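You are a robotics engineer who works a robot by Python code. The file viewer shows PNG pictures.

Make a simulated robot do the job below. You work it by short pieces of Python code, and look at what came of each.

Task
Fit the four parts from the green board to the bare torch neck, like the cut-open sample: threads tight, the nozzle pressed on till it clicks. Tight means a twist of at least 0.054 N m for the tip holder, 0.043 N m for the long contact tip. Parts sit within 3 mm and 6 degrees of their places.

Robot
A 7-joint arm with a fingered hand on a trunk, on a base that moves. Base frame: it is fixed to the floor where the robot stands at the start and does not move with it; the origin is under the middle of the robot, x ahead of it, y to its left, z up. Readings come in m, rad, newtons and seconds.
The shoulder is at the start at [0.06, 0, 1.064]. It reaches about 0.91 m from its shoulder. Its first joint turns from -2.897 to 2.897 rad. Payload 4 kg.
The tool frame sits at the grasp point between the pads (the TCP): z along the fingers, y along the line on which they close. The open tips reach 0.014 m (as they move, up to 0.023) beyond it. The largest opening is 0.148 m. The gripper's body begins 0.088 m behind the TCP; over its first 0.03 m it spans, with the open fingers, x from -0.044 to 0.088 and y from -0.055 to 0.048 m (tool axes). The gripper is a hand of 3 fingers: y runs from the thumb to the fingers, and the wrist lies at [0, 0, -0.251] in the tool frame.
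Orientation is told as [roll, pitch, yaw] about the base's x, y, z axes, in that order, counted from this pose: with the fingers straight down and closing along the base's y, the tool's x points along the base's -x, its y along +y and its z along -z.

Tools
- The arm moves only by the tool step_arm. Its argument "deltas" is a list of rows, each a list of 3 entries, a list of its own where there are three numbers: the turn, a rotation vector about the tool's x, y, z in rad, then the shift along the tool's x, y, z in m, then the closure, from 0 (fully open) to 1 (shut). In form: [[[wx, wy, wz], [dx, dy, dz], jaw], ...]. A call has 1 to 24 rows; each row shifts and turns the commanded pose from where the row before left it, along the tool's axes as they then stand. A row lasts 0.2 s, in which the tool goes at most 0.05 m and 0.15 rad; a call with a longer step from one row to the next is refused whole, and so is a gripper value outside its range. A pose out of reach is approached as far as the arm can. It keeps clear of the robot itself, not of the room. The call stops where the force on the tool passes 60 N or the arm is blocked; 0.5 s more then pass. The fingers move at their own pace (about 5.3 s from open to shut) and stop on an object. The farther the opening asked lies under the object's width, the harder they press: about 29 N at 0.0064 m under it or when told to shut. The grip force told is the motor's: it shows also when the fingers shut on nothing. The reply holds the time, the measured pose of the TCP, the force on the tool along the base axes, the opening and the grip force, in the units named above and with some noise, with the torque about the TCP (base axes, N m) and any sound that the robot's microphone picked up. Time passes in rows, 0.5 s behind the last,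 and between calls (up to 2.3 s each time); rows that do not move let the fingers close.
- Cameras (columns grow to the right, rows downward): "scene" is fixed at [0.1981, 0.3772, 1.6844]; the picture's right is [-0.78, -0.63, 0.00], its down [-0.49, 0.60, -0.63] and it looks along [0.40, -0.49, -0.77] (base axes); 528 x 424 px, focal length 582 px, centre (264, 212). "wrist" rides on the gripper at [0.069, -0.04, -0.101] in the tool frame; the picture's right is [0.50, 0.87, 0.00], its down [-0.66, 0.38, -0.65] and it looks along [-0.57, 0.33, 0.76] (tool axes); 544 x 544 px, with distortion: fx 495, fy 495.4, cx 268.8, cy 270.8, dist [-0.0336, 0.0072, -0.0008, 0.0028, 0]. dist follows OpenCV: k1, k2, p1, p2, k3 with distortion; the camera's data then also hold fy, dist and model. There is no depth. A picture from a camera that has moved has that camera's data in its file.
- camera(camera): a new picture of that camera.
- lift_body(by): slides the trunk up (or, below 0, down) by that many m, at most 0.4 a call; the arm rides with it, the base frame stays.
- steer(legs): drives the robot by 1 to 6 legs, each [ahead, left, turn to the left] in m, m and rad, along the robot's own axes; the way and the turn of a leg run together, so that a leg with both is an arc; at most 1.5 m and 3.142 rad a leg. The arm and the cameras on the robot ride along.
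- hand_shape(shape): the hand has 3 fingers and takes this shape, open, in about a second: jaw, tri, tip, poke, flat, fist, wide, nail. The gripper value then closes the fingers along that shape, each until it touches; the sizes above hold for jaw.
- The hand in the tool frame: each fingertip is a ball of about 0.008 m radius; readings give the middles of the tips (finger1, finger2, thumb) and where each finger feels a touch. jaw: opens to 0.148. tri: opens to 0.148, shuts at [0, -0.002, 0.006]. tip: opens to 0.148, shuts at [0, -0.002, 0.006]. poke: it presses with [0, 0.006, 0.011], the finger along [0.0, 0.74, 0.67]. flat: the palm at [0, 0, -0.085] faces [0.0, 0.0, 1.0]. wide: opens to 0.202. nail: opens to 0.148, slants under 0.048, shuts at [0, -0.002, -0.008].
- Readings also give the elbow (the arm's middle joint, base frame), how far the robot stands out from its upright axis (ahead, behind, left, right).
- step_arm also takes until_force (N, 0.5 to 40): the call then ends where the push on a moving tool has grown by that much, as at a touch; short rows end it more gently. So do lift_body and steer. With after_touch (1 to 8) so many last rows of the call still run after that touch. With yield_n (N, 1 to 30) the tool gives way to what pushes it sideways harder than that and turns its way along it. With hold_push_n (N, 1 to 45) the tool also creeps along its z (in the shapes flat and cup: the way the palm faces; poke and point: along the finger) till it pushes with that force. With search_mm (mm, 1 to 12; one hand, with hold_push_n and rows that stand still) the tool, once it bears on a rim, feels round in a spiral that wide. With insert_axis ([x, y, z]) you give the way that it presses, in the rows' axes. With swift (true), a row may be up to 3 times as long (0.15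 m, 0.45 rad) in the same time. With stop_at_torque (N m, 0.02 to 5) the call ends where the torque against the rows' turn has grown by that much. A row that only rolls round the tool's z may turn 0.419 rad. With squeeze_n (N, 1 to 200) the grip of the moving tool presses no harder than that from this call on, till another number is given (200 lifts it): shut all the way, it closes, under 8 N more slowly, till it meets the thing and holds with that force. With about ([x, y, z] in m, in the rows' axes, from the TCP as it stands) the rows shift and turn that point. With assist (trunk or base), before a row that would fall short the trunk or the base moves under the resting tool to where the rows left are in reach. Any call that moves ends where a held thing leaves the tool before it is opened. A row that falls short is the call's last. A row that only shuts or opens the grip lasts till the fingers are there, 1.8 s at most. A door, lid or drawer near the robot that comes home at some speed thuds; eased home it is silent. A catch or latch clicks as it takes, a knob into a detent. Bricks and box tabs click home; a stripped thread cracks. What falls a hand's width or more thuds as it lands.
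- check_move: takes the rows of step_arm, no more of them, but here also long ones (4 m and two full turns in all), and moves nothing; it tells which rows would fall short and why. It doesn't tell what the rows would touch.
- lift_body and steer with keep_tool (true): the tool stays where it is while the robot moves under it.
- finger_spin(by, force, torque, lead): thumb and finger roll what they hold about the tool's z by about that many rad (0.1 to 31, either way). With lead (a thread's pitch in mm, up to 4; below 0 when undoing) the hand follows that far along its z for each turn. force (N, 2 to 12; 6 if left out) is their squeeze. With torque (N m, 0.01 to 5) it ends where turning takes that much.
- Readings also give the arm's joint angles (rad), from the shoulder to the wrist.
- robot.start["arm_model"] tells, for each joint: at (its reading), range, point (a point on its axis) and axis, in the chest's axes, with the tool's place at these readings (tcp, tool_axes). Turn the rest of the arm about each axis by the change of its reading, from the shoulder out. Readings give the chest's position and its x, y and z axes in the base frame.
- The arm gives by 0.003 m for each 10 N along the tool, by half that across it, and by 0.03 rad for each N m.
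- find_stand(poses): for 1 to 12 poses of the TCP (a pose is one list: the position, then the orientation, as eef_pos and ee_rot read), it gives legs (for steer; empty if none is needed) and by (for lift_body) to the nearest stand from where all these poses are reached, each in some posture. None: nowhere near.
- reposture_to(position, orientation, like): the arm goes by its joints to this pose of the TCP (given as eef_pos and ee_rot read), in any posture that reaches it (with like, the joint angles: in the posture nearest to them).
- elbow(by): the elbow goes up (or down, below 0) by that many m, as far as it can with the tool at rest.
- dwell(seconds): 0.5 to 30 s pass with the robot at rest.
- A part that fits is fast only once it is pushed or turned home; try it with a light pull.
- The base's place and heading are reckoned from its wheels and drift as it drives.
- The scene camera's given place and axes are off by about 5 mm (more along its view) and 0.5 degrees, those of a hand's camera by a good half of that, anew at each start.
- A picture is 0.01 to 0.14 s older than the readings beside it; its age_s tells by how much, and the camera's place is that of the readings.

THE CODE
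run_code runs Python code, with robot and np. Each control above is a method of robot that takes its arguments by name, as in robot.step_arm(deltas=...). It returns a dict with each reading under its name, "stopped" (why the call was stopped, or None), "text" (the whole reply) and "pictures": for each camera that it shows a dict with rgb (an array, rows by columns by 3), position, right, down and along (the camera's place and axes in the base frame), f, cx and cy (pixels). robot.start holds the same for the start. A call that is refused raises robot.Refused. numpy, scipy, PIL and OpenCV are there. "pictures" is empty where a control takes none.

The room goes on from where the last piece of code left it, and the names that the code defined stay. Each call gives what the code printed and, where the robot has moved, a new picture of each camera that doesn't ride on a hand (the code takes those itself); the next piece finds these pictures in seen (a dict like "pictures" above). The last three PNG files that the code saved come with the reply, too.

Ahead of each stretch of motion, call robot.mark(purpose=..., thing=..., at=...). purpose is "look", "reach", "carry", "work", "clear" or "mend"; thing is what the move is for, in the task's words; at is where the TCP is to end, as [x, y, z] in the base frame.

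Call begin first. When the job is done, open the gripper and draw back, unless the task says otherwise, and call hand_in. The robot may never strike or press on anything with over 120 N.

Request:
begin()

```text
The code runs in /workdir/runs/start0.
time_s: 0.0
eef_pos: [0.3952, -0.1428, 1.1039]
ee_rot: [0.0, 0.001, -0.001]
contact_force: [-0.7, 0.5, 0.3]
wrist_torque: [0.0, 0.0, -0.03]
opening: 0.1479
grasp_force: 0.1
shape: jaw
fingertips: [[0.0711, 0.0407, 0.0064], [-0.071, 0.041, 0.0057], [-0.0002, -0.0825, 0.0061]]
joint angles: [0.136, 0.017, -0.271, 1.805, 0.005, 1.319, -1.979]
elbow: [0.0983, -0.0161, 1.3997]
trunk travel left (down, up): [-0.499, 0.091]
robot x, y, heading: [0.001, 0.0006, -0.0]
stands out: [0.478, 0.285, 0.315, 0.261]
chest position: [0.0003, -0.0001, 1.0632]
chest axes: [[1.0, 0.0, 0.0], [0.0, 1.0, 0.0], [0.0, 0.0, 1.0]]
at 0 s; pictures: scene
```

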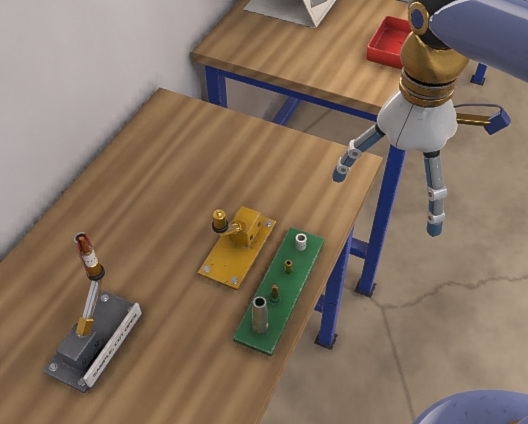

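```python
import numpy as np, cv2
from PIL import Image
print(robot.start.keys())
for k,v in robot.start.items():
    if k not in('pictures','text'): print(k,v)
s=robot.camera(camera='scene'); w=robot.camera(camera='wrist')
S0=s['pictures']['scene']; W0=w['pictures']['wrist']
for P in (S0,W0): print({k:v for k,v in P.items() if k!='rgb'})
def crop(P,box,sc,name):
    im=Image.fromarray(np.asarray(P['rgb'] if isinstance(P,dict) else P).astype(np.uint8)).crop(box)
    im=im.resize((int(im.width*sc),int(im.height*sc)),Image.BICUBIC); im.save(name)
crop(S0,(180,190,340,370),6,'a.png'); crop(S0,(30,220,160,400),6,'b.png'); crop(W0,(0,0,544,544),1.7,'c.png')
```

```text
dict_keys(['stopped', 'text', 'time_s', 'eef_pos', 'ee_rot', 'contact_force', 'wrist_torque', 'opening', 'grasp_force', 'shape', 'fingertips', 'joint angles', 'elbow', 'trunk travel left (down, up)', 'robot x, y, heading', 'stands out', 'chest position', 'chest axes', 'pictures', 'arm_model'])
stopped None
time_s 0.0
eef_pos [0.3952, -0.1428, 1.1039]
ee_rot [0.0, 0.001, -0.001]
contact_force [-0.7, 0.5, 0.3]
wrist_torque [0.0, 0.0, -0.03]
opening 0.1479
grasp_force 0.1
shape jaw
fingertips [[0.0711, 0.0407, 0.0064], [-0.071, 0.041, 0.0057], [-0.0002, -0.0825, 0.0061]]
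joint angles [0.136, 0.017, -0.271, 1.805, 0.005, 1.319, -1.979]
elbow [0.0983, -0.0161, 1.3997]
trunk travel left (down, up) [-0.499, 0.091]
robot x, y, heading [0.001, 0.0006, -0.0]
stands out [0.478, 0.285, 0.315, 0.261]
chest position [0.0003, -0.0001, 1.0632]
chest axes [[1.0, 0.0, 0.0], [0.0, 1.0, 0.0], [0.0, 0.0, 1.0]]
arm_model {'at': [0.13614, 0.01676, -0.27053, 1.80502, 0.00471, 1.32034, -1.97868], 'range': [[-2.86234, 2.86234], [-1.46608, 2.05949], [-2.56563, 2.56563], [0.03491, 2.56563], [-2.86234, 2.86234], [-2.00713, 2.00713], [-3.00197, 3.00197]], 'point': [[0.06, 0.0, -0.1617], [0.06, 0.0, 0.0002], [0.0617, -0.0003, 0.1012], [0.0991, -0.0153, 0.3362], [0.1995, -0.0585, 0.3459], [0.3951, -0.143, 0.2914], [0.3951, -0.143, 0.2214]], 'axis': [[0.0, 0.0, -1.0], [0.1357, 0.9907, 0.0], [0.0167, -0.0023, 0.9999], [0.3956, 0.9184, -0.0045], [0.8893, -0.3843, -0.2479], [0.3967, 0.918, 0.0], [0.0001, 0.0, -1.0]], 'slides': [False, False, False, False, False, False, False], 'tcp': [0.3951, -0.143, 0.0407], 'tool_axes': [[-1.0, 0.0001, -0.0001], [0.0001, 1.0, 0.0], [0.0001, 0.0, -1.0]]}
{'position': array([0.1981, 0.3772, 1.6844]), 'right': array([-0.7775, -0.6289,  0.    ]), 'down': array([-0.4869,  0.6021, -0.6328]), 'along': array([ 0.3979, -0.492 , -0.7743]), 'f': 582.5, 'cx': 264.0, 'cy': 212.0, 'age_s': 0.046}
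{'position': array([ 0.3266, -0.1813,  1.2049]), 'right': array([-0.5003,  0.8659, -0.0013]), 'down': array([0.6546, 0.3792, 0.6539]), 'along': array([ 0.5668,  0.3263, -0.7565]), 'f': 495.0, 'cx': 268.8, 'cy': 270.8, 'fy': 495.4, 'dist': array([-0.0336,  0.0072, -0.0008,  0.0028,  0.    ]), 'model': 'radial', 'age_s': 0.031}
at 0 s; pictures: a.png, b.png, c.png
```

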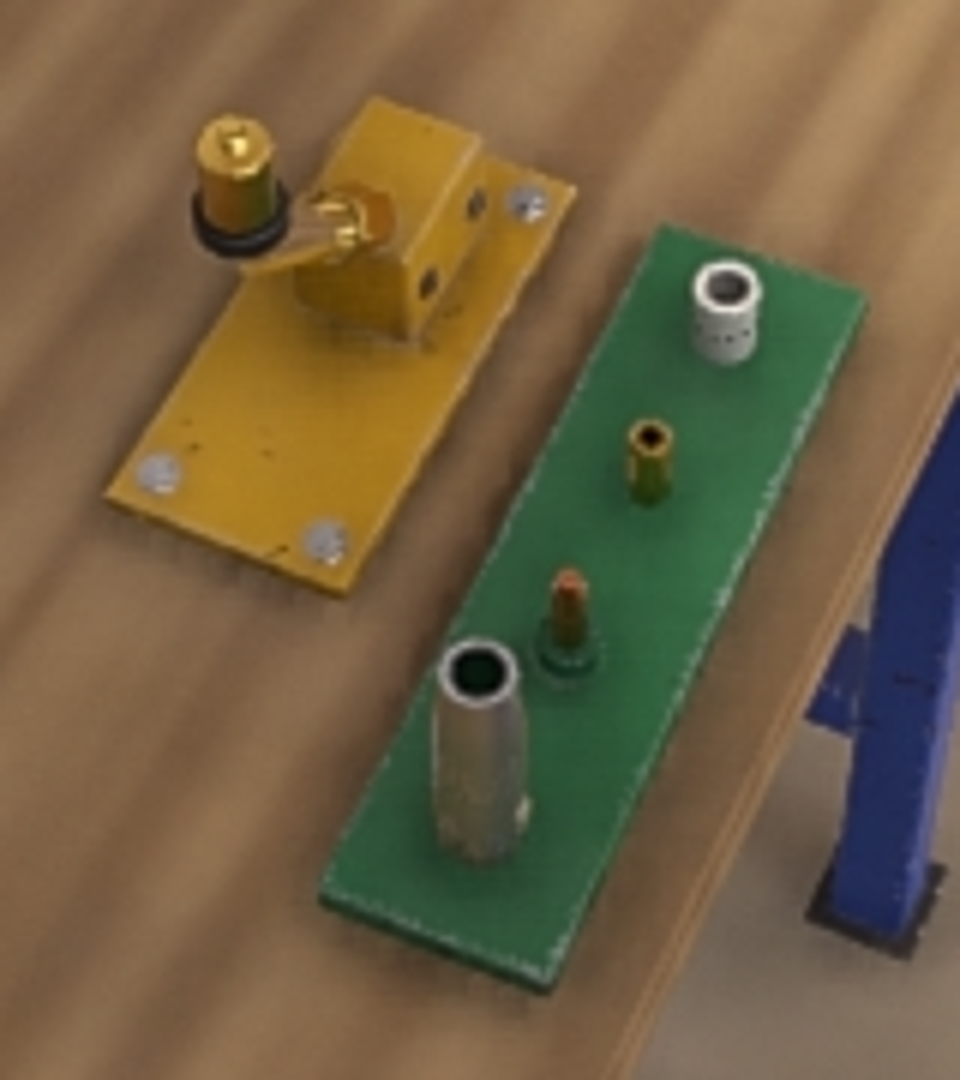

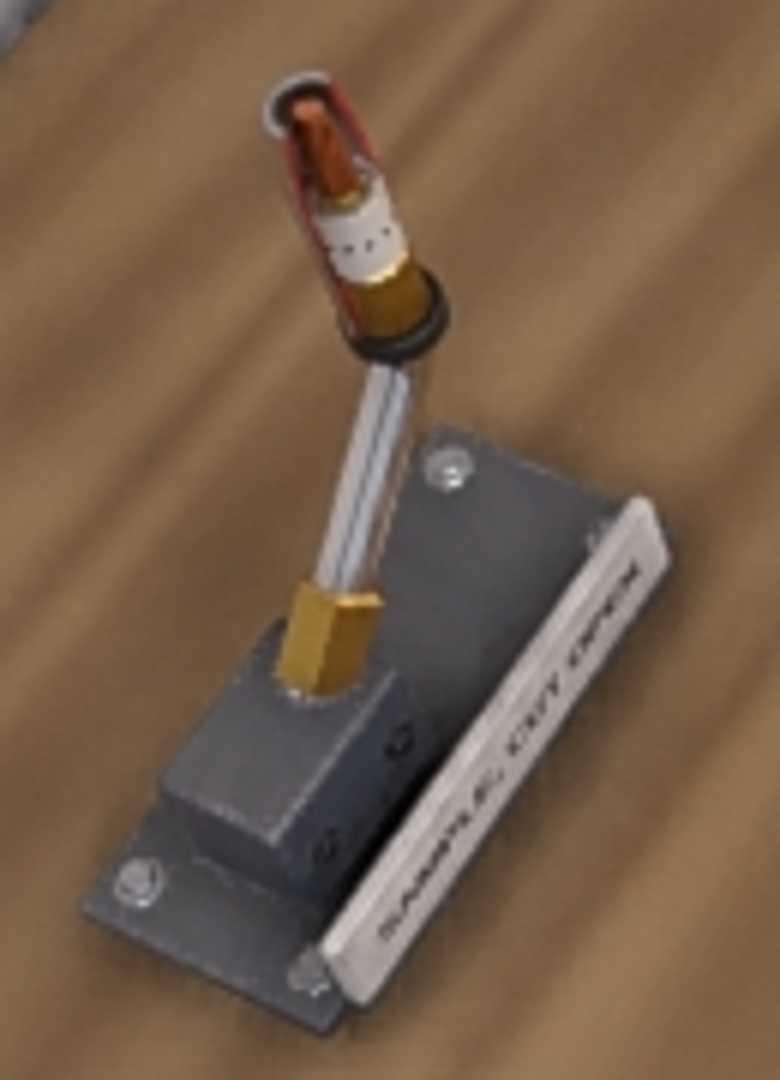

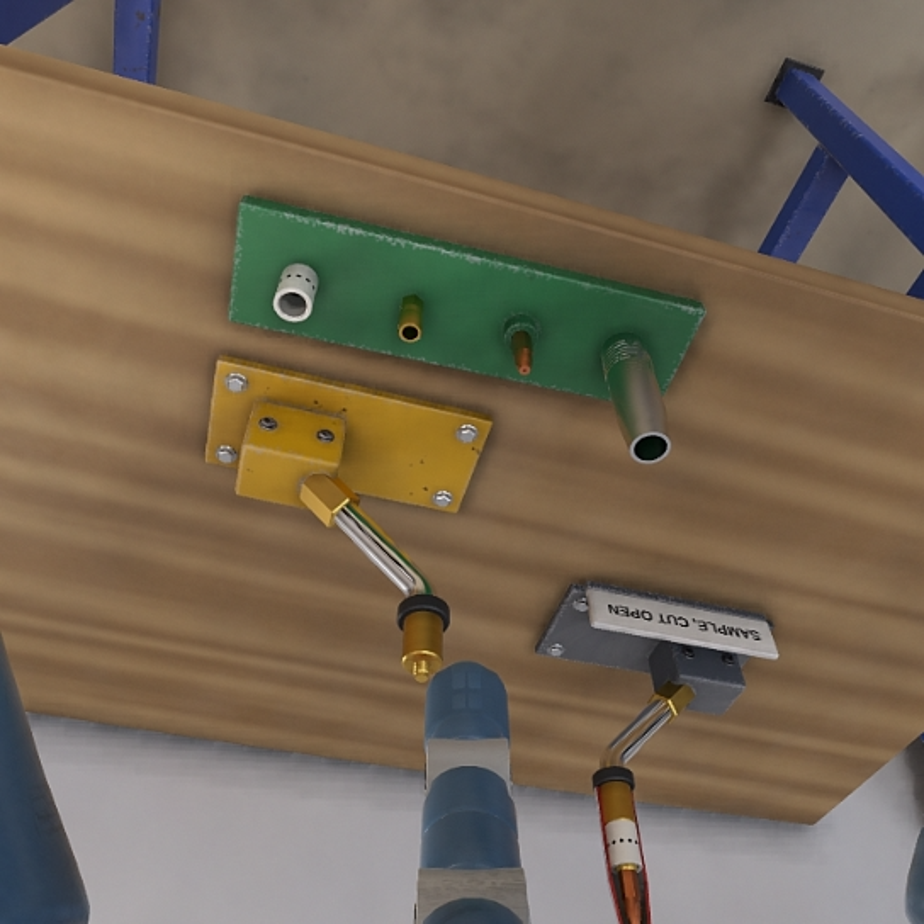

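```python
def snap(cam,n=6):
    Ps=[robot.camera(camera=cam)['pictures'][cam] for i in range(n)]
    P=dict(Ps[0]); P['rgb']=np.mean([p['rgb'].astype(float) for p in Ps],0)
    for k in('position','right','down','along'): P[k]=np.mean([p[k] for p in Ps],0)
    return P
S0=snap('scene'); W0=snap('wrist')
from PIL import ImageDraw
def crop(P,box,sc,name,grid=10,pts=None,gamma=1.0):
    a=np.asarray(P['rgb'] if isinstance(P,dict) else P).astype(float)
    a=255*(a/255)**gamma
    im=Image.fromarray(np.clip(a,0,255).astype(np.uint8)).crop(box)
    im=im.resize((int(im.width*sc),int(im.height*sc)),Image.BICUBIC)
    d=ImageDraw.Draw(im)
    if grid:
        for x in range(-(-box[0]//grid)*grid,box[2],grid):
            X=(x-box[0]+.5)*sc; d.line([(X,0),(X,8)],fill='cyan'); d.text((X+2,8),str(x),fill='cyan')
        for y in range(-(-box[1]//grid)*grid,box[3],grid):
            Y=(y-box[1]+.5)*sc; d.line([(0,Y),(8,Y)],fill='cyan'); d.text((10,Y-5),str(y),fill='cyan')
    if pts is not None:
        for p in pts:
            X=(p[0]-box[0]+.5)*sc;Y=(p[1]-box[1]+.5)*sc
            d.ellipse([X-1,Y-1,X+1,Y+1],fill='magenta')
    if name: im.save(name)
    return im
crop(W0,(150,140,410,290),5,'a.png'); crop(W0,(220,330,280,410),12,'b.png'); crop(W0,(335,440,400,544),10,'c.png')
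print(robot.camera(camera='wrist')['text'])
```

```text
taken
at 0 s; pictures: a.png, b.png, c.png
```

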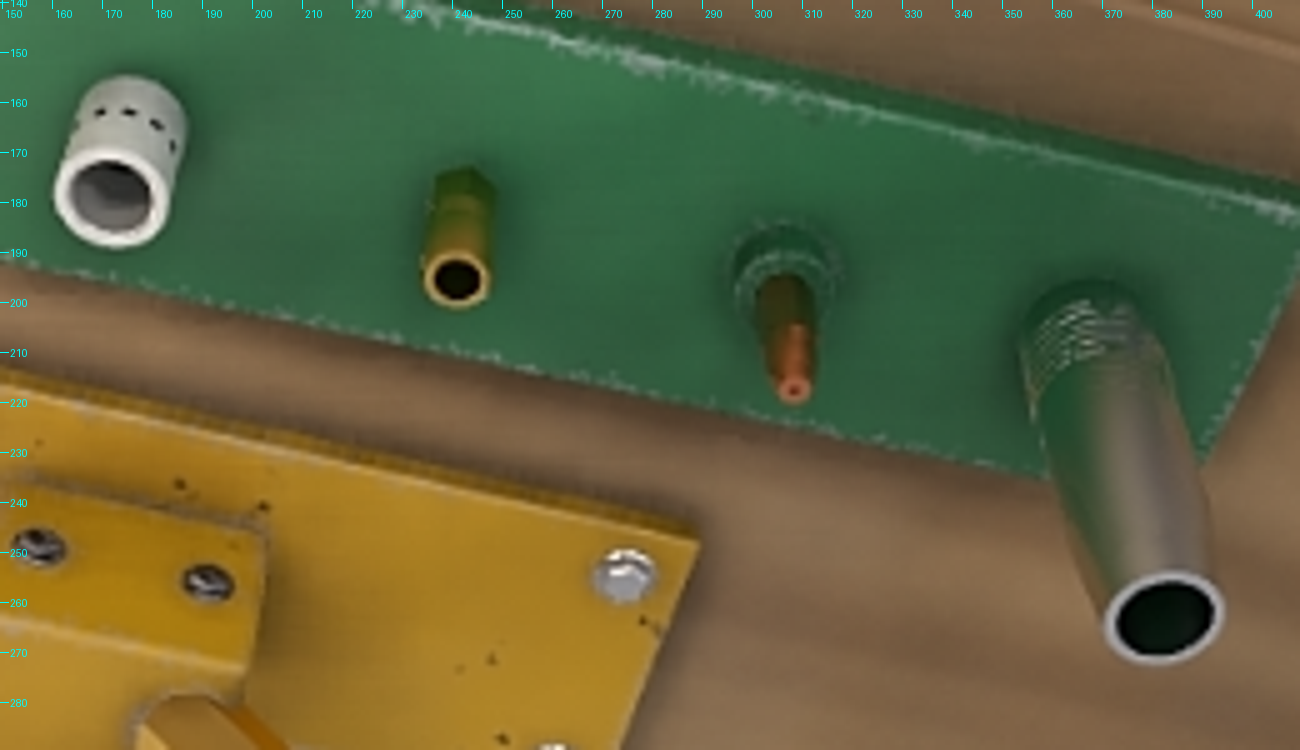

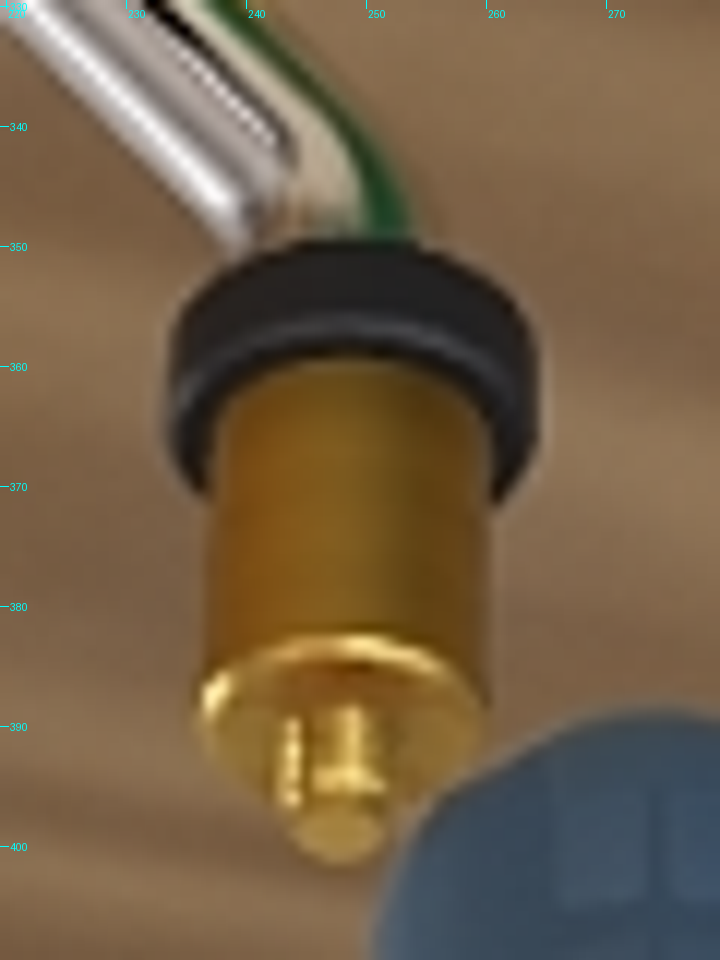

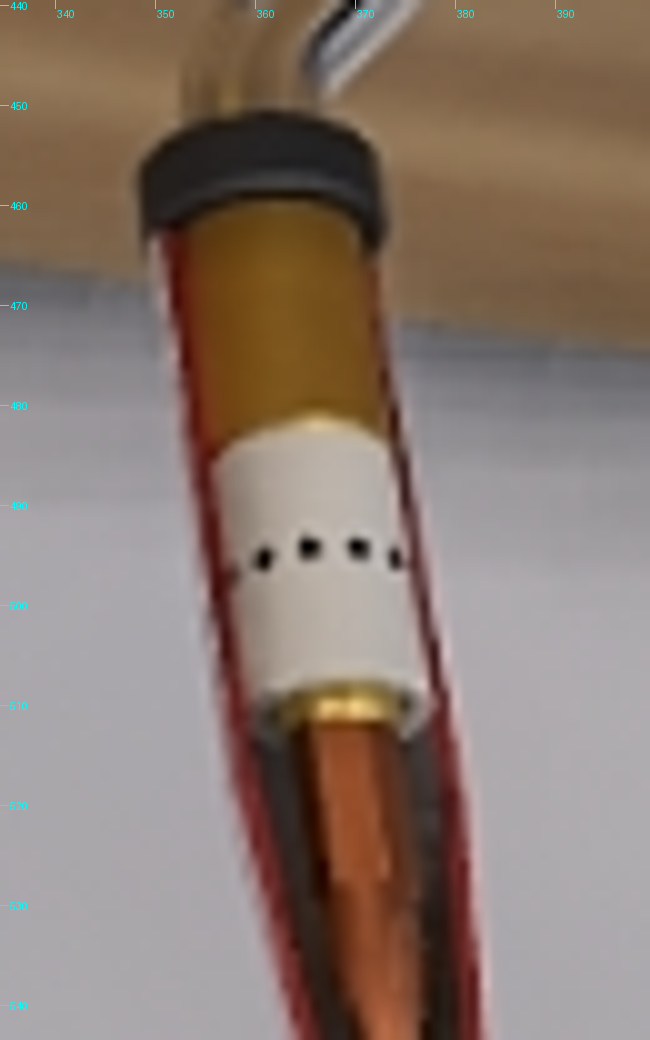

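```python
crop(S0,(240,222,330,342),9,'a.png'); crop(S0,(192,198,282,294),11,'b.png'); crop(S0,(65,225,115,295),14,'c.png')
```

```text
at 0 s; pictures: a.png, b.png, c.png
```

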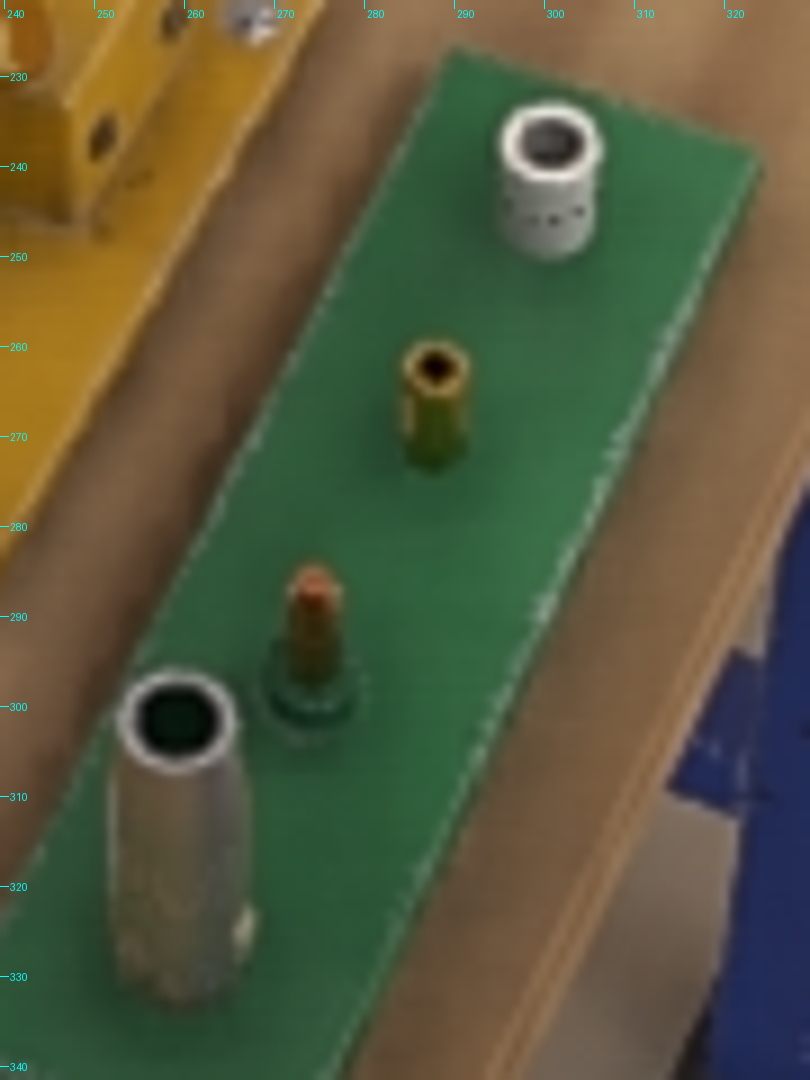

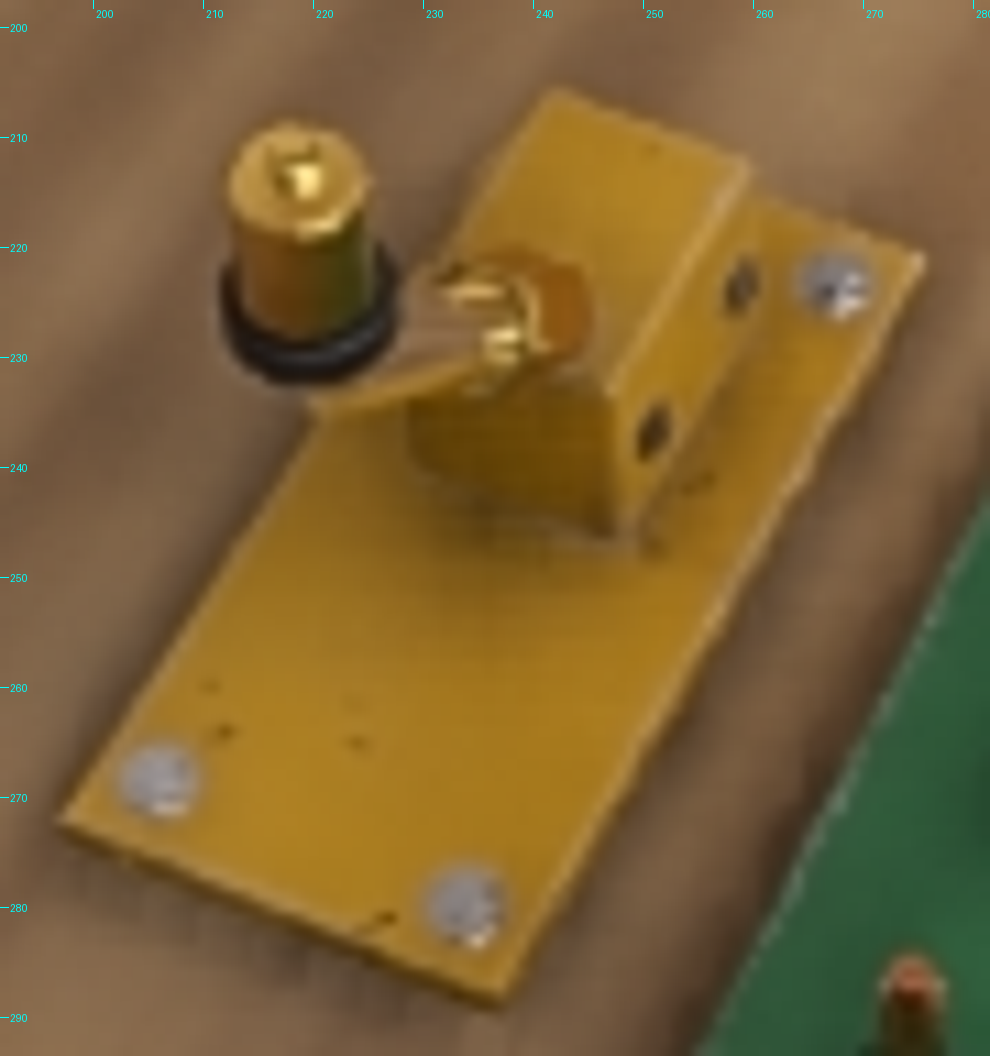

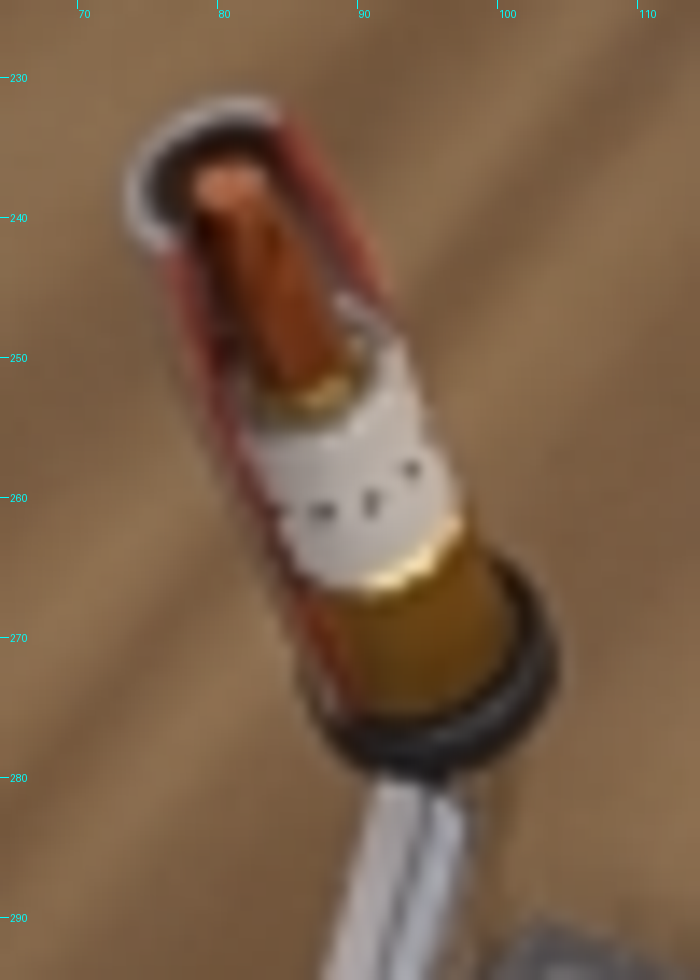

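```python
from scipy.spatial.transform import Rotation as Rot
from scipy.optimize import least_squares
def Kof(P): return np.array([[P['f'],0,P['cx']-.5],[0,P.get('fy',P['f']),P['cy']-.5],[0,0,1.]])
def Rof(P): 
    M=np.array([P['right'],P['down'],P['along']]).T
    u,_,vt=np.linalg.svd(M); return u@vt
def ray(P,uv):
    x=cv2.undistortPoints(np.array([[uv]],float),Kof(P),np.array(P.get('dist',np.zeros(5)),float))[0,0]
    d=Rof(P)@np.array([x[0],x[1],1]); return np.array(P['position']),d/np.linalg.norm(d)
def proj(P,X):
    X=np.atleast_2d(X); Xc=(X-P['position'])@Rof(P)
    uv,_=cv2.projectPoints(Xc,np.zeros(3),np.zeros(3),Kof(P),np.array(P.get('dist',np.zeros(5)),float)); return uv[:,0]
def tri(obs):
    A=np.zeros((3,3));b=np.zeros(3)
    for P,uv in obs:
        o,d=ray(P,uv); M=np.eye(3)-np.outer(d,d); A+=M;b+=M@o
    X=np.linalg.solve(A,b)
    r=least_squares(lambda X:np.concatenate([proj(P,X)[0]-uv for P,uv in obs]),X)
    return r.x,r.fun
def onz(P,uv,z):
    o,d=ray(P,uv); return o+d*(z-o[2])/d[2]
def cp(box,sc,X,Y): return np.array([box[0]+X/sc-.5,box[1]+Y/sc-.5])
sa=lambda X,Y:cp((240,222),9,X,Y); sb=lambda X,Y:cp((192,198),11,X,Y); sc_=lambda X,Y:cp((65,225),14,X,Y); s6=lambda X,Y:cp((180,190),6,X,Y)
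wa=lambda X,Y:cp((150,140),5,X,Y); wb=lambda X,Y:cp((220,330),12,X,Y); wc=lambda X,Y:cp((335,440),10,X,Y); wf=lambda X,Y:cp((0,0),924/544,X,Y)
F={'diff':(sa(551,143),wa(111,197)),'holder':(sa(436,367),wa(457,280)),'tip':(sa(314,579),wa(793,389)),'noz':(sa(177,720),wa(1164,617)),
'neckface':(sb(299,182),wb(342,718)),'stud':(sb(294,143),wb(339,835)),'ring':(sb(308,290),wb(352,425)),
'bolt1':(sb(835,285),wf(235,383)),'bolt2':(sb(463,904),wa(624,579)),'bolt3':(sb(158,777),wf(442,498)),
'yc1':(sb(925,257),wf(218,360)),'yc2':(sb(503,997),wa(699,541)),'yc3':(sb(58,818),wf(457,513)),
'g1':(sa(455,45),wf(229,320)),'g2':(sa(763,155),wf(241,202)),'g3':(s6(551,981),wf(706,309))}
np.set_printoptions(precision=4,suppress=True,linewidth=150)
X0={}
for k,(a,b) in F.items():
    X,r=tri([(S0,a),(W0,b)]); X0[k]=X; print(k,X,r.round(1))
```

```text
diff [ 0.5407 -0.1468  0.8573] [-1.6 -2.8  0.9 -1.1]
holder [ 0.5272 -0.091   0.8558] [-2.1 -3.1  1.1 -1.4]
tip [ 0.5131 -0.0348  0.8639] [-2.3 -3.1  1.1 -1.6]
noz [0.4982 0.0225 0.9041] [-2.3 -3.   1.1 -1.6]
neckface [ 0.62   -0.0305  0.9685] [-0.4 -1.2  0.4 -0.5]
stud [ 0.6201 -0.0304  0.9776] [-0.4 -1.3  0.5 -0.5]
ring [ 0.6203 -0.0304  0.9436] [-0.5 -1.4  0.5 -0.6]
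bolt1 [ 0.6196 -0.1523  0.8287] [-1.1 -2.6  0.9 -1.1]
bolt2 [ 0.5911 -0.0209  0.8221] [-1.6 -2.7  1.1 -1.4]
bolt3 [ 0.6438 -0.0081  0.8216] [-1.  -2.1  0.9 -1.1]
yc1 [ 0.6101 -0.1657  0.8289] [-0.9 -2.   0.7 -0.8]
yc2 [ 0.5762 -0.0124  0.8208] [-1.9 -3.   1.2 -1.6]
yc3 [0.6516 0.0073 0.8202] [-1.  -2.   0.9 -1.1]
g1 [ 0.5798 -0.1693  0.8339] [-1.2 -2.4  0.8 -1. ]
g2 [ 0.5167 -0.1866  0.8337] [-2.2 -3.2  1.  -1.4]
g3 [0.4571 0.0459 0.8187] [-3.5 -3.3  1.4 -2.2]
at 0 s; pictures: none, as the robot has not moved
```

```python
views={'S0':S0,'W0':W0}
OBS=[]
for k,(a,b) in F.items():
    sg=1.0 if k in('ring','stud') else (0.6 if k[0] in 'gy' else 0.35)
    OBS+= [('S0',k,a,sg),('W0',k,b,sg)]
def adj(P,d):
    Q=dict(P); R=Rof(P); Q['position']=np.array(P['position'])+R@d[:3]
    R2=R@Rot.from_rotvec(d[3:6]).as_matrix(); Q['right'],Q['down'],Q['along']=R2.T; return Q
LEVEL=[['bolt1','bolt2','bolt3','bolt4'],['yc1','yc2','yc3'],['g1','g2','g3','g4']]
VERT=[['neckface','stud','ring']]
def BA(verbose=True):
    global dS,dW,XX,dV
    names=sorted({o[1] for o in OBS}); wv=[v for v in views if v[0]=='W']
    def unpack(x):
        return x[:6],x[6:12],{v:x[12+6*i:18+6*i] for i,v in enumerate(wv)},{n:x[12+6*len(wv)+3*i:15+6*len(wv)+3*i] for i,n in enumerate(names)}
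    def res(x):
        s,w,dv,X=unpack(x)
        C={v:(adj(views[v],s) if v[0]=='S' else adj(views[v],w+dv[v])) for v in views}
        r=[]
        for v,k,uv,sg in OBS: r+=list((proj(C[v],X[k])[0]-uv)/sg)
        r+=list(s/np.array([.004,.004,.008,.007,.007,.007]))+list(w/np.array([.0025,.0025,.004,.004,.004,.004]))
        for v in wv: r+=list(dv[v]/np.array([.0002]*3+[.0007]*3))
        for L in LEVEL:
            L=[l for l in L if l in X]
            r+=[(X[l][2]-X[L[0]][2])/.0002 for l in L[1:]]
        for L in VERT:
            L=[l for l in L if l in X]
            for l in L[1:]: r+=list((X[l][:2]-X[L[0]][:2])/.0003)
        return np.array(r)
    for n in names:
        if n not in X0: X0[n]=tri([(views[o[0]],o[2]) for o in OBS if o[1]==n])[0]
    x0=np.concatenate([np.zeros(12+6*len(wv))]+[X0[n] for n in names])
    r=least_squares(res,x0,x_scale=0.001)
    dS,dW,dV,XX=unpack(r.x); sd=np.sqrt(np.diag(np.linalg.inv(r.jac.T@r.jac))); a,b,_,SD=unpack(sd)
    print('cost',r.cost,len(r.fun)-len(x0),'\ndS',dS,'\ndW',dW,b)
    for n in names: print(n,XX[n],(SD[n]*1000).round(2))
    for i,o in enumerate(OBS):
        e=r.fun[2*i:2*i+2]
        if np.abs(e).max()>2: print('big',o[0],o[1],e*o[3])
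BA()
ps=[robot.camera(camera='wrist') for i in range(5)]
print(ps[0].keys())
for p in ps: print(p['pictures']['wrist']['position'],p['pictures']['wrist']['along'],p['pictures']['wrist']['right'])
```

```text
cost 4.5592364641452 26 
dS [-0.0019  0.0012  0.0035  0.0003 -0.0111 -0.0004] 
dW [-0.0003 -0.0002 -0.0023  0.0014  0.0009  0.0028] [0.0024 0.0024 0.0035 0.0036 0.0038 0.0032]
bolt1 [ 0.6351 -0.1519  0.8087] [5.14 3.14 6.36]
bolt2 [ 0.6013 -0.0157  0.8087] [4.73 3.17 6.36]
bolt3 [ 0.6554 -0.0027  0.8087] [5.27 3.3  6.36]
diff [ 0.5522 -0.146   0.8386] [4.36 2.95 6.07]
g1 [ 0.5951 -0.1699  0.8112] [4.84 3.16 6.28]
g2 [ 0.5281 -0.188   0.8112] [4.21 3.15 6.28]
g3 [0.4607 0.0512 0.8112] [3.67 3.43 6.27]
holder [ 0.5363 -0.0877  0.8408] [4.13 2.89 5.9 ]
neckface [ 0.6314 -0.0254  0.9597] [4.58 2.97 4.63]
noz [0.5039 0.0285 0.8958] [3.7  3.12 5.13]
ring [ 0.6314 -0.0254  0.9342] [4.59 2.98 4.95]
stud [ 0.6314 -0.0254  0.9692] [4.59 2.98 4.63]
tip [ 0.5203 -0.0299  0.8522] [3.93 2.97 5.67]
yc1 [ 0.6258 -0.166   0.8079] [5.1  3.2  6.41]
yc2 [ 0.5855 -0.0071  0.8079] [4.63 3.23 6.41]
yc3 [0.6631 0.0129 0.8079] [5.4  3.42 6.41]
dict_keys(['stopped', 'text', 'taken', 'pictures'])
[ 0.3266 -0.1813  1.2049] [ 0.5668  0.3263 -0.7565] [-0.5003  0.8659 -0.0013]
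[ 0.3266 -0.1813  1.2049] [ 0.5668  0.3263 -0.7565] [-0.5003  0.8659 -0.0013]
[ 0.3266 -0.1813  1.2049] [ 0.5668  0.3263 -0.7565] [-0.5003  0.8659 -0.0013]
[ 0.3266 -0.1813  1.2049] [ 0.5668  0.3263 -0.7565] [-0.5003  0.8659 -0.0013]
[ 0.3266 -0.1813  1.2049] [ 0.5668  0.3263 -0.7565] [-0.5003  0.8659 -0.0013]
at 0 s; pictures: none, as the robot has not moved
```

```python
R0=np.diag([-1.,1,-1])
def Rtool(r): return Rot.from_euler('xyz',r['ee_rot']).as_matrix()@R0
LOG=[]
def show(r,full=False):
    global last
    last=r; LOG.append({k:v for k,v in r.items() if k!='pictures'})
    if full: print(r['text'])
    else:
        skip=('joint angles','elbow','trunk','robot x','stands','chest','shape')
        print('\n'.join(l for l in r['text'].split('\n') if not l.startswith(skip)))
    return r
def rows_line(dp,n,j0,j1,R=R0,dyaw=0):
    rows=[];Rc=R.copy()
    for i in range(n):
        w=np.array([0,0,-dyaw/n])
        rows.append([list(map(float,w)),list(map(float,Rc.T@(np.array(dp)/n))),float(j0+(j1-j0)*(i+1)/n)])
        Rc=Rc@Rot.from_rotvec(w).as_matrix()
    return rows
print(robot.find_stand(poses=[[.536,-.088,.835,0,0,0],[.552,-.146,.83,0,0,0],[.504,.028,.87,0,0,0],[.631,-.025,.98,0,0,0],[.631,-.025,1.13,0,0,0]])['text'])
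robot.mark(purpose='reach',thing='tip holder',at=[0.536,-0.088,0.838])
r=show(robot.hand_shape(shape='tip'),True)
r=show(robot.step_arm(deltas=rows_line([0.075,0.03,-0.07],9,0,0.35)),True)
W1=snap('wrist'); crop(W1,(0,0,544,544),2,'a.png',grid=50)
```

```text
legs: [[0.15, 0.0, 0.0]]
by: 0.0
time_s: 0.9
eef_pos: [0.3952, -0.1428, 1.1039]
ee_rot: [0.0, 0.001, -0.001]
contact_force: [-0.1, -0.6, 0.7]
wrist_torque: [0.0, 0.01, 0.0]
opening: 0.1479
grasp_force: 0.1
shape: tip
fingertips: [[0.0711, 0.0407, 0.0064], [-0.071, 0.041, 0.0057], [-0.0002, -0.0825, 0.0061]]
joint angles: [0.136, 0.017, -0.271, 1.805, 0.005, 1.319, -1.979]
elbow: [0.0983, -0.0161, 1.3997]
trunk travel left (down, up): [-0.499, 0.091]
robot x, y, heading: [0.001, 0.0006, -0.0]
stands out: [0.478, 0.285, 0.315, 0.261]
chest position: [0.0003, -0.0001, 1.0632]
chest axes: [[1.0, 0.0, 0.0], [0.0, 1.0, 0.0], [0.0, 0.0, 1.0]]
time_s: 3.2
eef_pos: [0.4706, -0.1125, 1.0339]
ee_rot: [0.0, 0.003, -0.001]
contact_force: [0.3, 0.0, 0.0]
wrist_torque: [0.02, -0.01, 0.01]
opening: 0.0973
grasp_force: 0.1
shape: tip
fingertips: [[0.0478, 0.0284, 0.0061], [-0.0482, 0.0283, 0.0058], [0.0002, -0.0581, 0.0059]]
joint angles: [0.087, 0.244, -0.215, 1.749, 0.056, 1.157, -1.888]
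elbow: [0.1742, -0.0175, 1.3777]
joints allow a turn about the tool's z of: [5.76, -1.222]
trunk travel left (down, up): [-0.499, 0.091]
robot x, y, heading: [0.001, 0.0006, -0.0]
stands out: [0.544, 0.285, 0.315, 0.261]
chest position: [0.0003, -0.0001, 1.0632]
chest axes: [[1.0, 0.0, 0.0], [0.0, 1.0, 0.0], [0.0, 0.0, 1.0]]
at 3 s; pictures: scene, a.png
```

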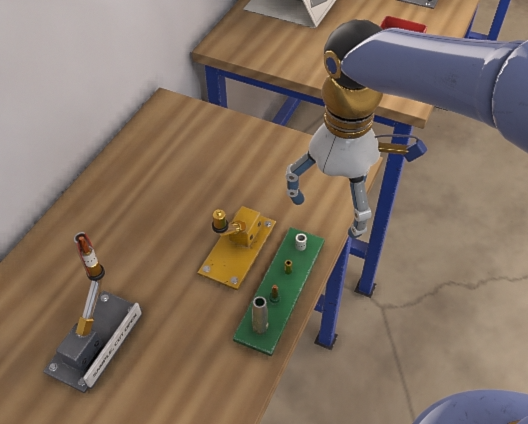

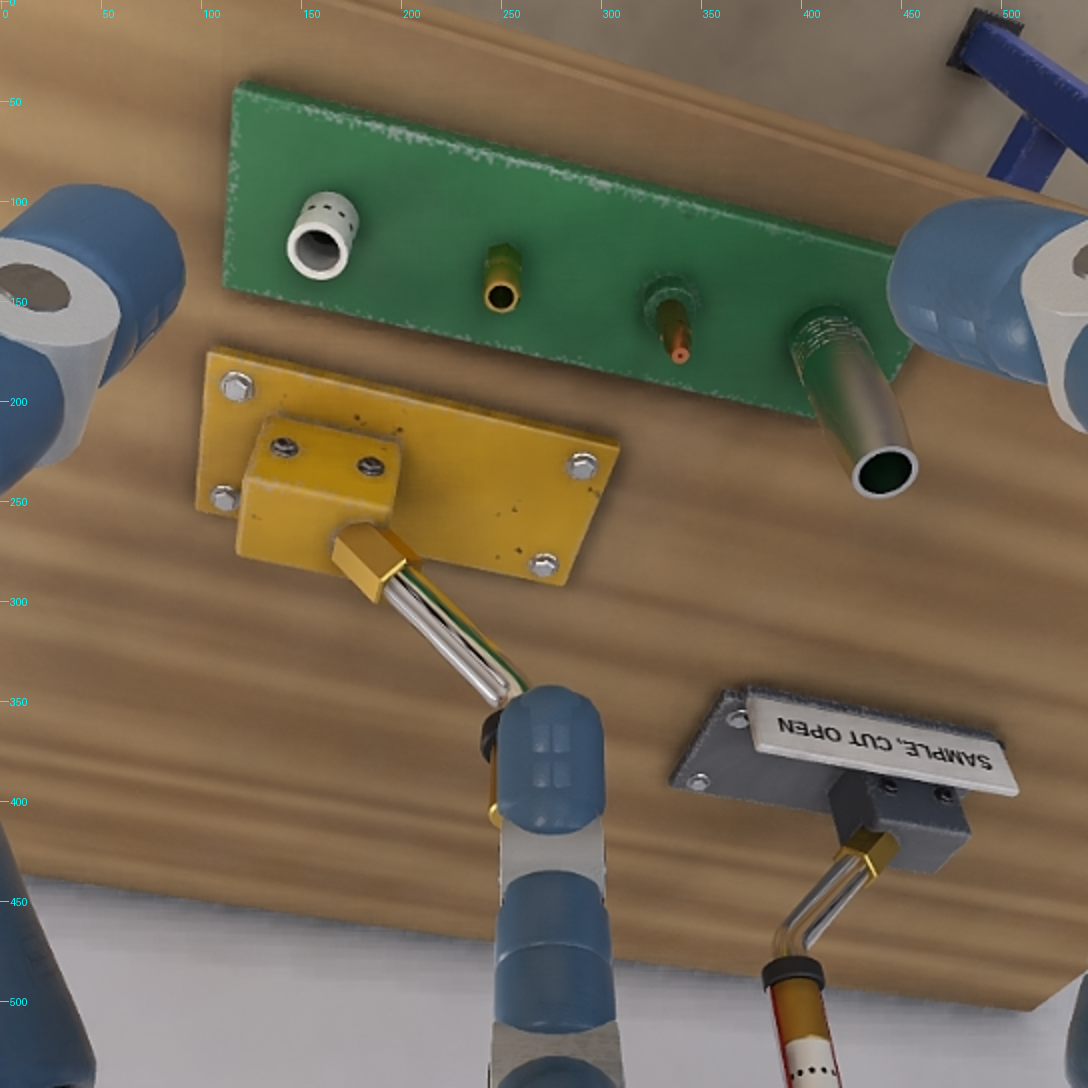

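```python
p=np.array(last['eef_pos'])
for t in [[.536,-.088,.835],[.552,-.146,.83],[.504,.028,.87],[.631,-.025,.98],[.631,-.025,1.06],[.631,-.025,1.09],[.631,-.025,1.11],[.631,-.025,1.13]]:
    print(t,robot.check_move(deltas=rows_line(np.array(t)-p,1,.35,.35))['text'].replace('\n',' | '))
crop(W1,(100,30,300,200),6,'a.png'); crop(W1,(270,110,470,300),6,'b.png')
```

```text
[0.536, -0.088, 0.835] every row is in reach | fingertips at the last pose, as now bent (base frame): [[0.487, -0.061, 0.829], [0.583, -0.061, 0.829], [0.535, -0.147, 0.829]]
[0.552, -0.146, 0.83] every row is in reach | fingertips at the last pose, as now bent (base frame): [[0.503, -0.119, 0.824], [0.599, -0.119, 0.824], [0.551, -0.205, 0.824]]
[0.504, 0.028, 0.87] every row is in reach | fingertips at the last pose, as now bent (base frame): [[0.455, 0.055, 0.864], [0.551, 0.055, 0.864], [0.503, -0.031, 0.864]]
[0.631, -0.025, 0.98] every row is in reach | fingertips at the last pose, as now bent (base frame): [[0.582, 0.002, 0.974], [0.678, 0.002, 0.974], [0.63, -0.084, 0.974]]
[0.631, -0.025, 1.06] every row is in reach | fingertips at the last pose, as now bent (base frame): [[0.582, 0.002, 1.054], [0.678, 0.002, 1.054], [0.63, -0.084, 1.054]]
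[0.631, -0.025, 1.09] every row is in reach | fingertips at the last pose, as now bent (base frame): [[0.582, 0.002, 1.084], [0.678, 0.002, 1.084], [0.63, -0.084, 1.084]]
[0.631, -0.025, 1.11] every row is in reach | fingertips at the last pose, as now bent (base frame): [[0.582, 0.002, 1.104], [0.678, 0.002, 1.104], [0.63, -0.084, 1.104]]
[0.631, -0.025, 1.13] every row is in reach | fingertips at the last pose, as now bent (base frame): [[0.582, 0.002, 1.124], [0.678, 0.002, 1.124], [0.63, -0.084, 1.124]]
at 3 s; pictures: scene, a.png, b.png
```

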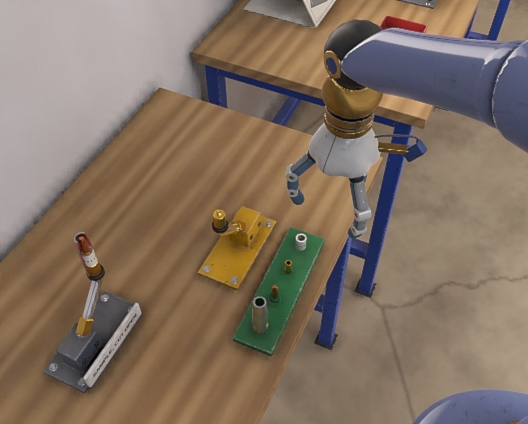

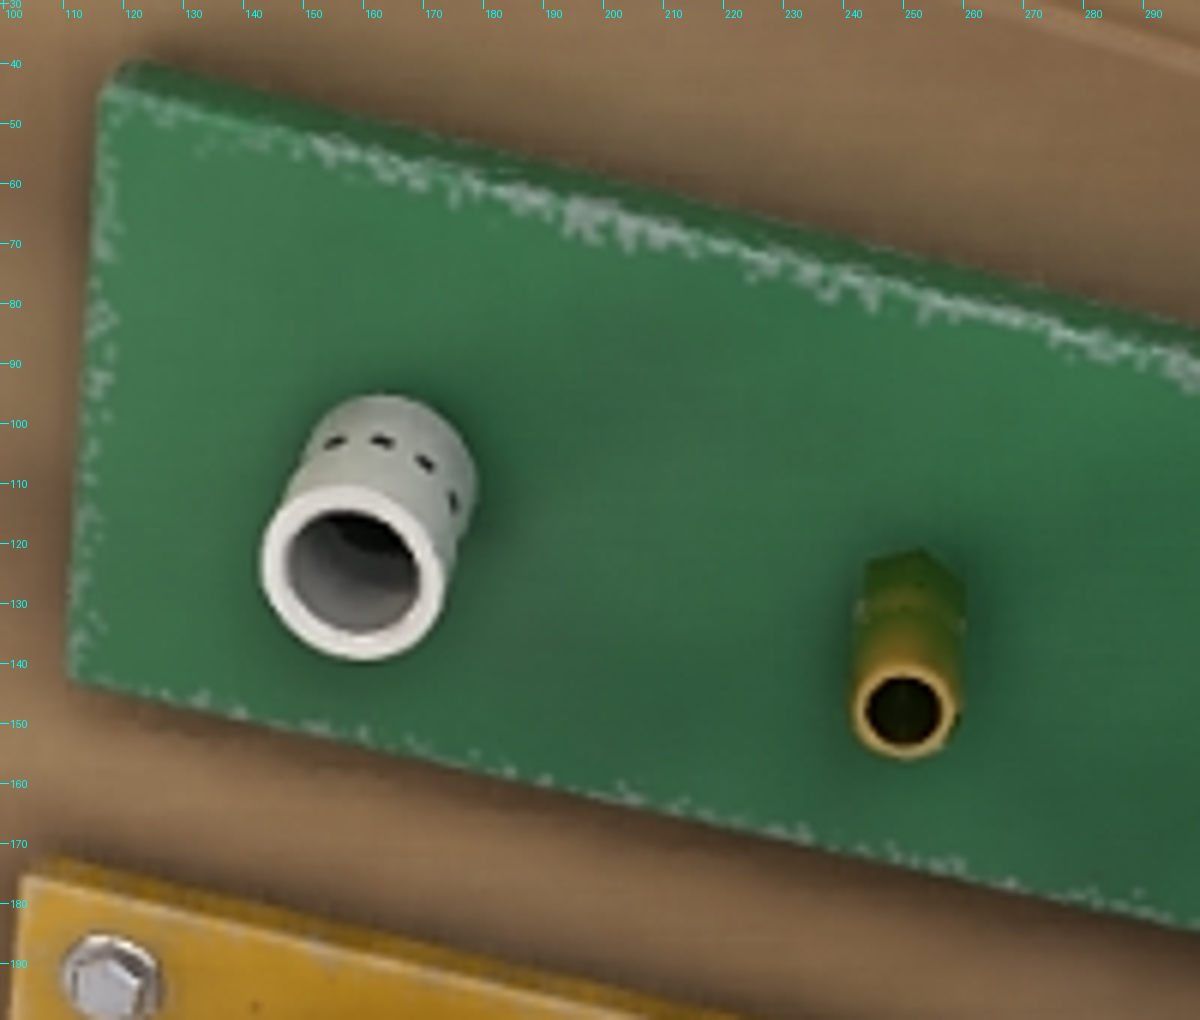

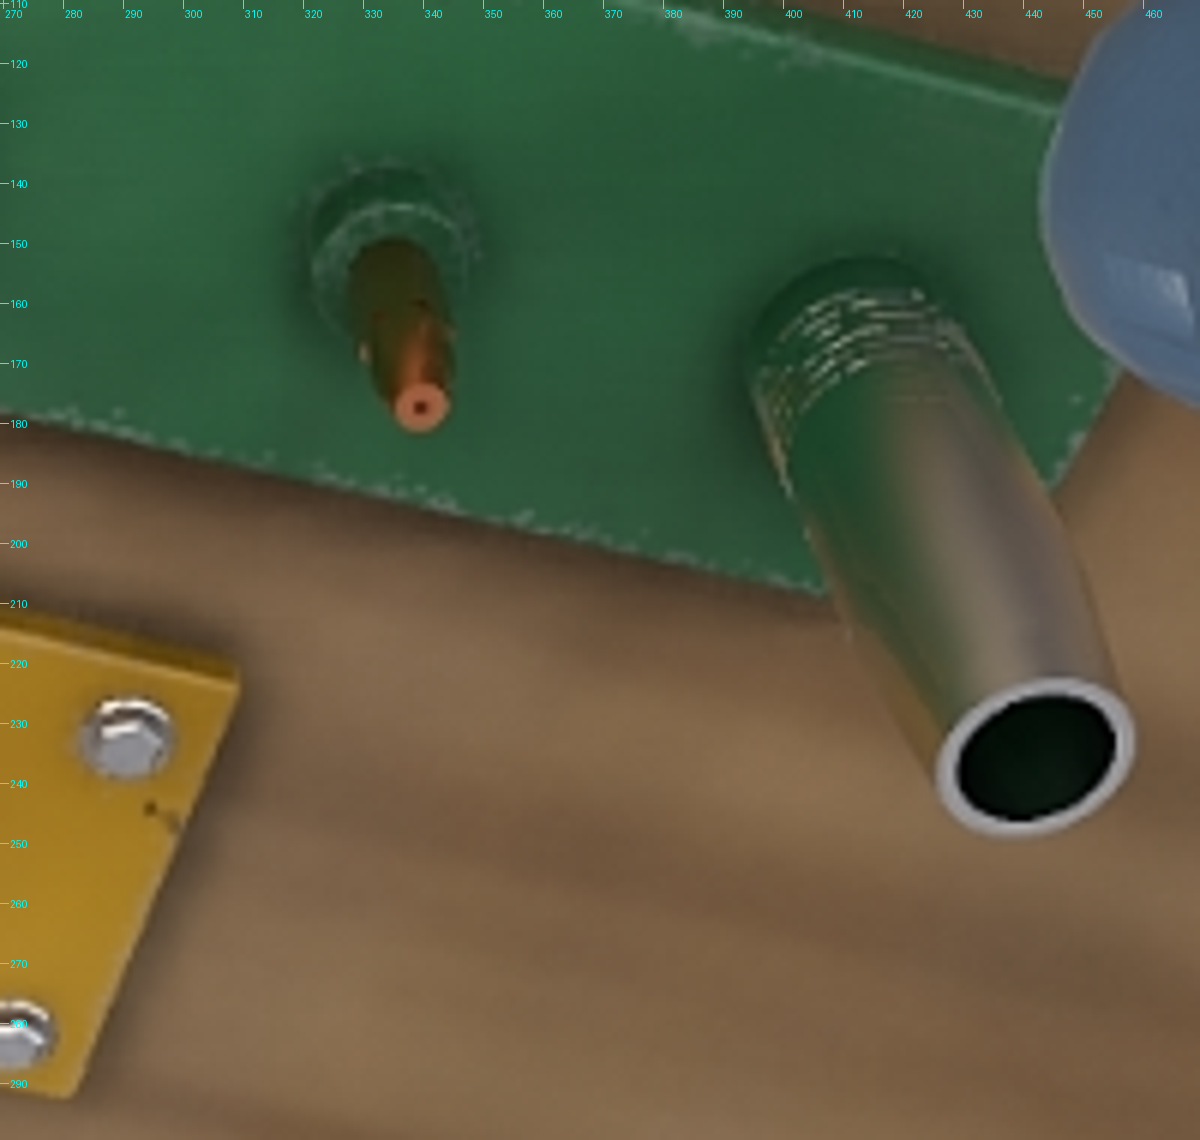

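```python
views['W1']=W1
a=lambda X,Y:cp((100,30),6,X,Y); b=lambda X,Y:cp((270,110),6,X,Y); f2=lambda X,Y:cp((0,0),2,X,Y)
for k,uv,sg in [('diff',a(353,573),.3),('holder',a(904,711),.3),('tip',b(420,407),.3),('noz',b(1036,757),.3),('bolt1',a(109,988),.4),('bolt2',b(127,750),.5),('g1',a(66,680),.6),('g2',a(101,88),.6),('yc1',a(22,877),.6),('yc2',b(239,686),.6),('yc3',b(74,1098),.6),('bolt3',f2(543,566),.6)]:
    OBS.append(('W1',k,uv,sg))
BA()
r=show(robot.step_arm(deltas=rows_line([0.045,0.018,-0.08],8,0.35,0.62)),True)
W2=snap('wrist'); crop(W2,(0,0,544,544),2,'a.png',grid=50)
```

```text
cost 11.370610893348728 50 
dS [-0.0004  0.0005  0.0123  0.0026 -0.0094  0.0014] 
dW [ 0.0006  0.0005 -0.0024 -0.0003 -0.0018  0.004 ] [0.0023 0.0023 0.0035 0.0029 0.003  0.0031]
bolt1 [ 0.6313 -0.1525  0.8165] [3.44 2.78 4.04]
bolt2 [ 0.5984 -0.0183  0.8165] [3.28 2.8  4.03]
bolt3 [ 0.6517 -0.0058  0.8165] [3.45 2.86 4.04]
diff [ 0.5492 -0.1465  0.846 ] [3.18 2.68 3.93]
g1 [ 0.592  -0.1704  0.8185] [3.38 2.77 3.97]
g2 [ 0.5262 -0.1883  0.8185] [3.19 2.76 3.98]
g3 [0.4601 0.0477 0.8185] [3.05 2.88 3.97]
holder [ 0.5339 -0.0893  0.8477] [3.09 2.66 3.83]
neckface [ 0.6278 -0.0279  0.9647] [3.13 2.66 3.49]
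noz [0.5024 0.0255 0.9016] [2.93 2.68 3.49]
ring [ 0.6279 -0.0279  0.9396] [3.14 2.67 3.69]
stud [ 0.6278 -0.0279  0.9741] [3.14 2.67 3.57]
tip [ 0.5184 -0.0322  0.8588] [3.01 2.67 3.7 ]
yc1 [ 0.6222 -0.1668  0.8153] [3.45 2.8  4.07]
yc2 [ 0.5831 -0.01    0.8153] [3.26 2.82 4.07]
yc3 [0.659  0.0095 0.8152] [3.52 2.92 4.08]
time_s: 5.3
eef_pos: [0.5143, -0.0952, 0.9547]
ee_rot: [0.0, 0.003, -0.001]
contact_force: [-0.1, 0.3, 0.1]
wrist_torque: [0.01, 0.02, 0.03]
opening: 0.0535
grasp_force: 0.1
shape: tip
fingertips: [[0.0274, 0.0158, 0.0048], [-0.0272, 0.0153, 0.0049], [-0.0003, -0.0349, 0.0056]]
joint angles: [0.07, 0.44, -0.176, 1.721, 0.089, 0.99, -1.848]
elbow: [0.2342, -0.02, 1.3529]
joints allow a turn about the tool's z of: [5.585, -2.094]
trunk travel left (down, up): [-0.499, 0.091]
robot x, y, heading: [0.001, 0.0006, -0.0]
stands out: [0.581, 0.285, 0.315, 0.261]
chest position: [0.0003, -0.0, 1.0632]
chest axes: [[1.0, 0.0, 0.0], [0.0, 1.0, -0.0001], [0.0, 0.0001, 1.0]]
at 5 s; pictures: scene, a.png
```

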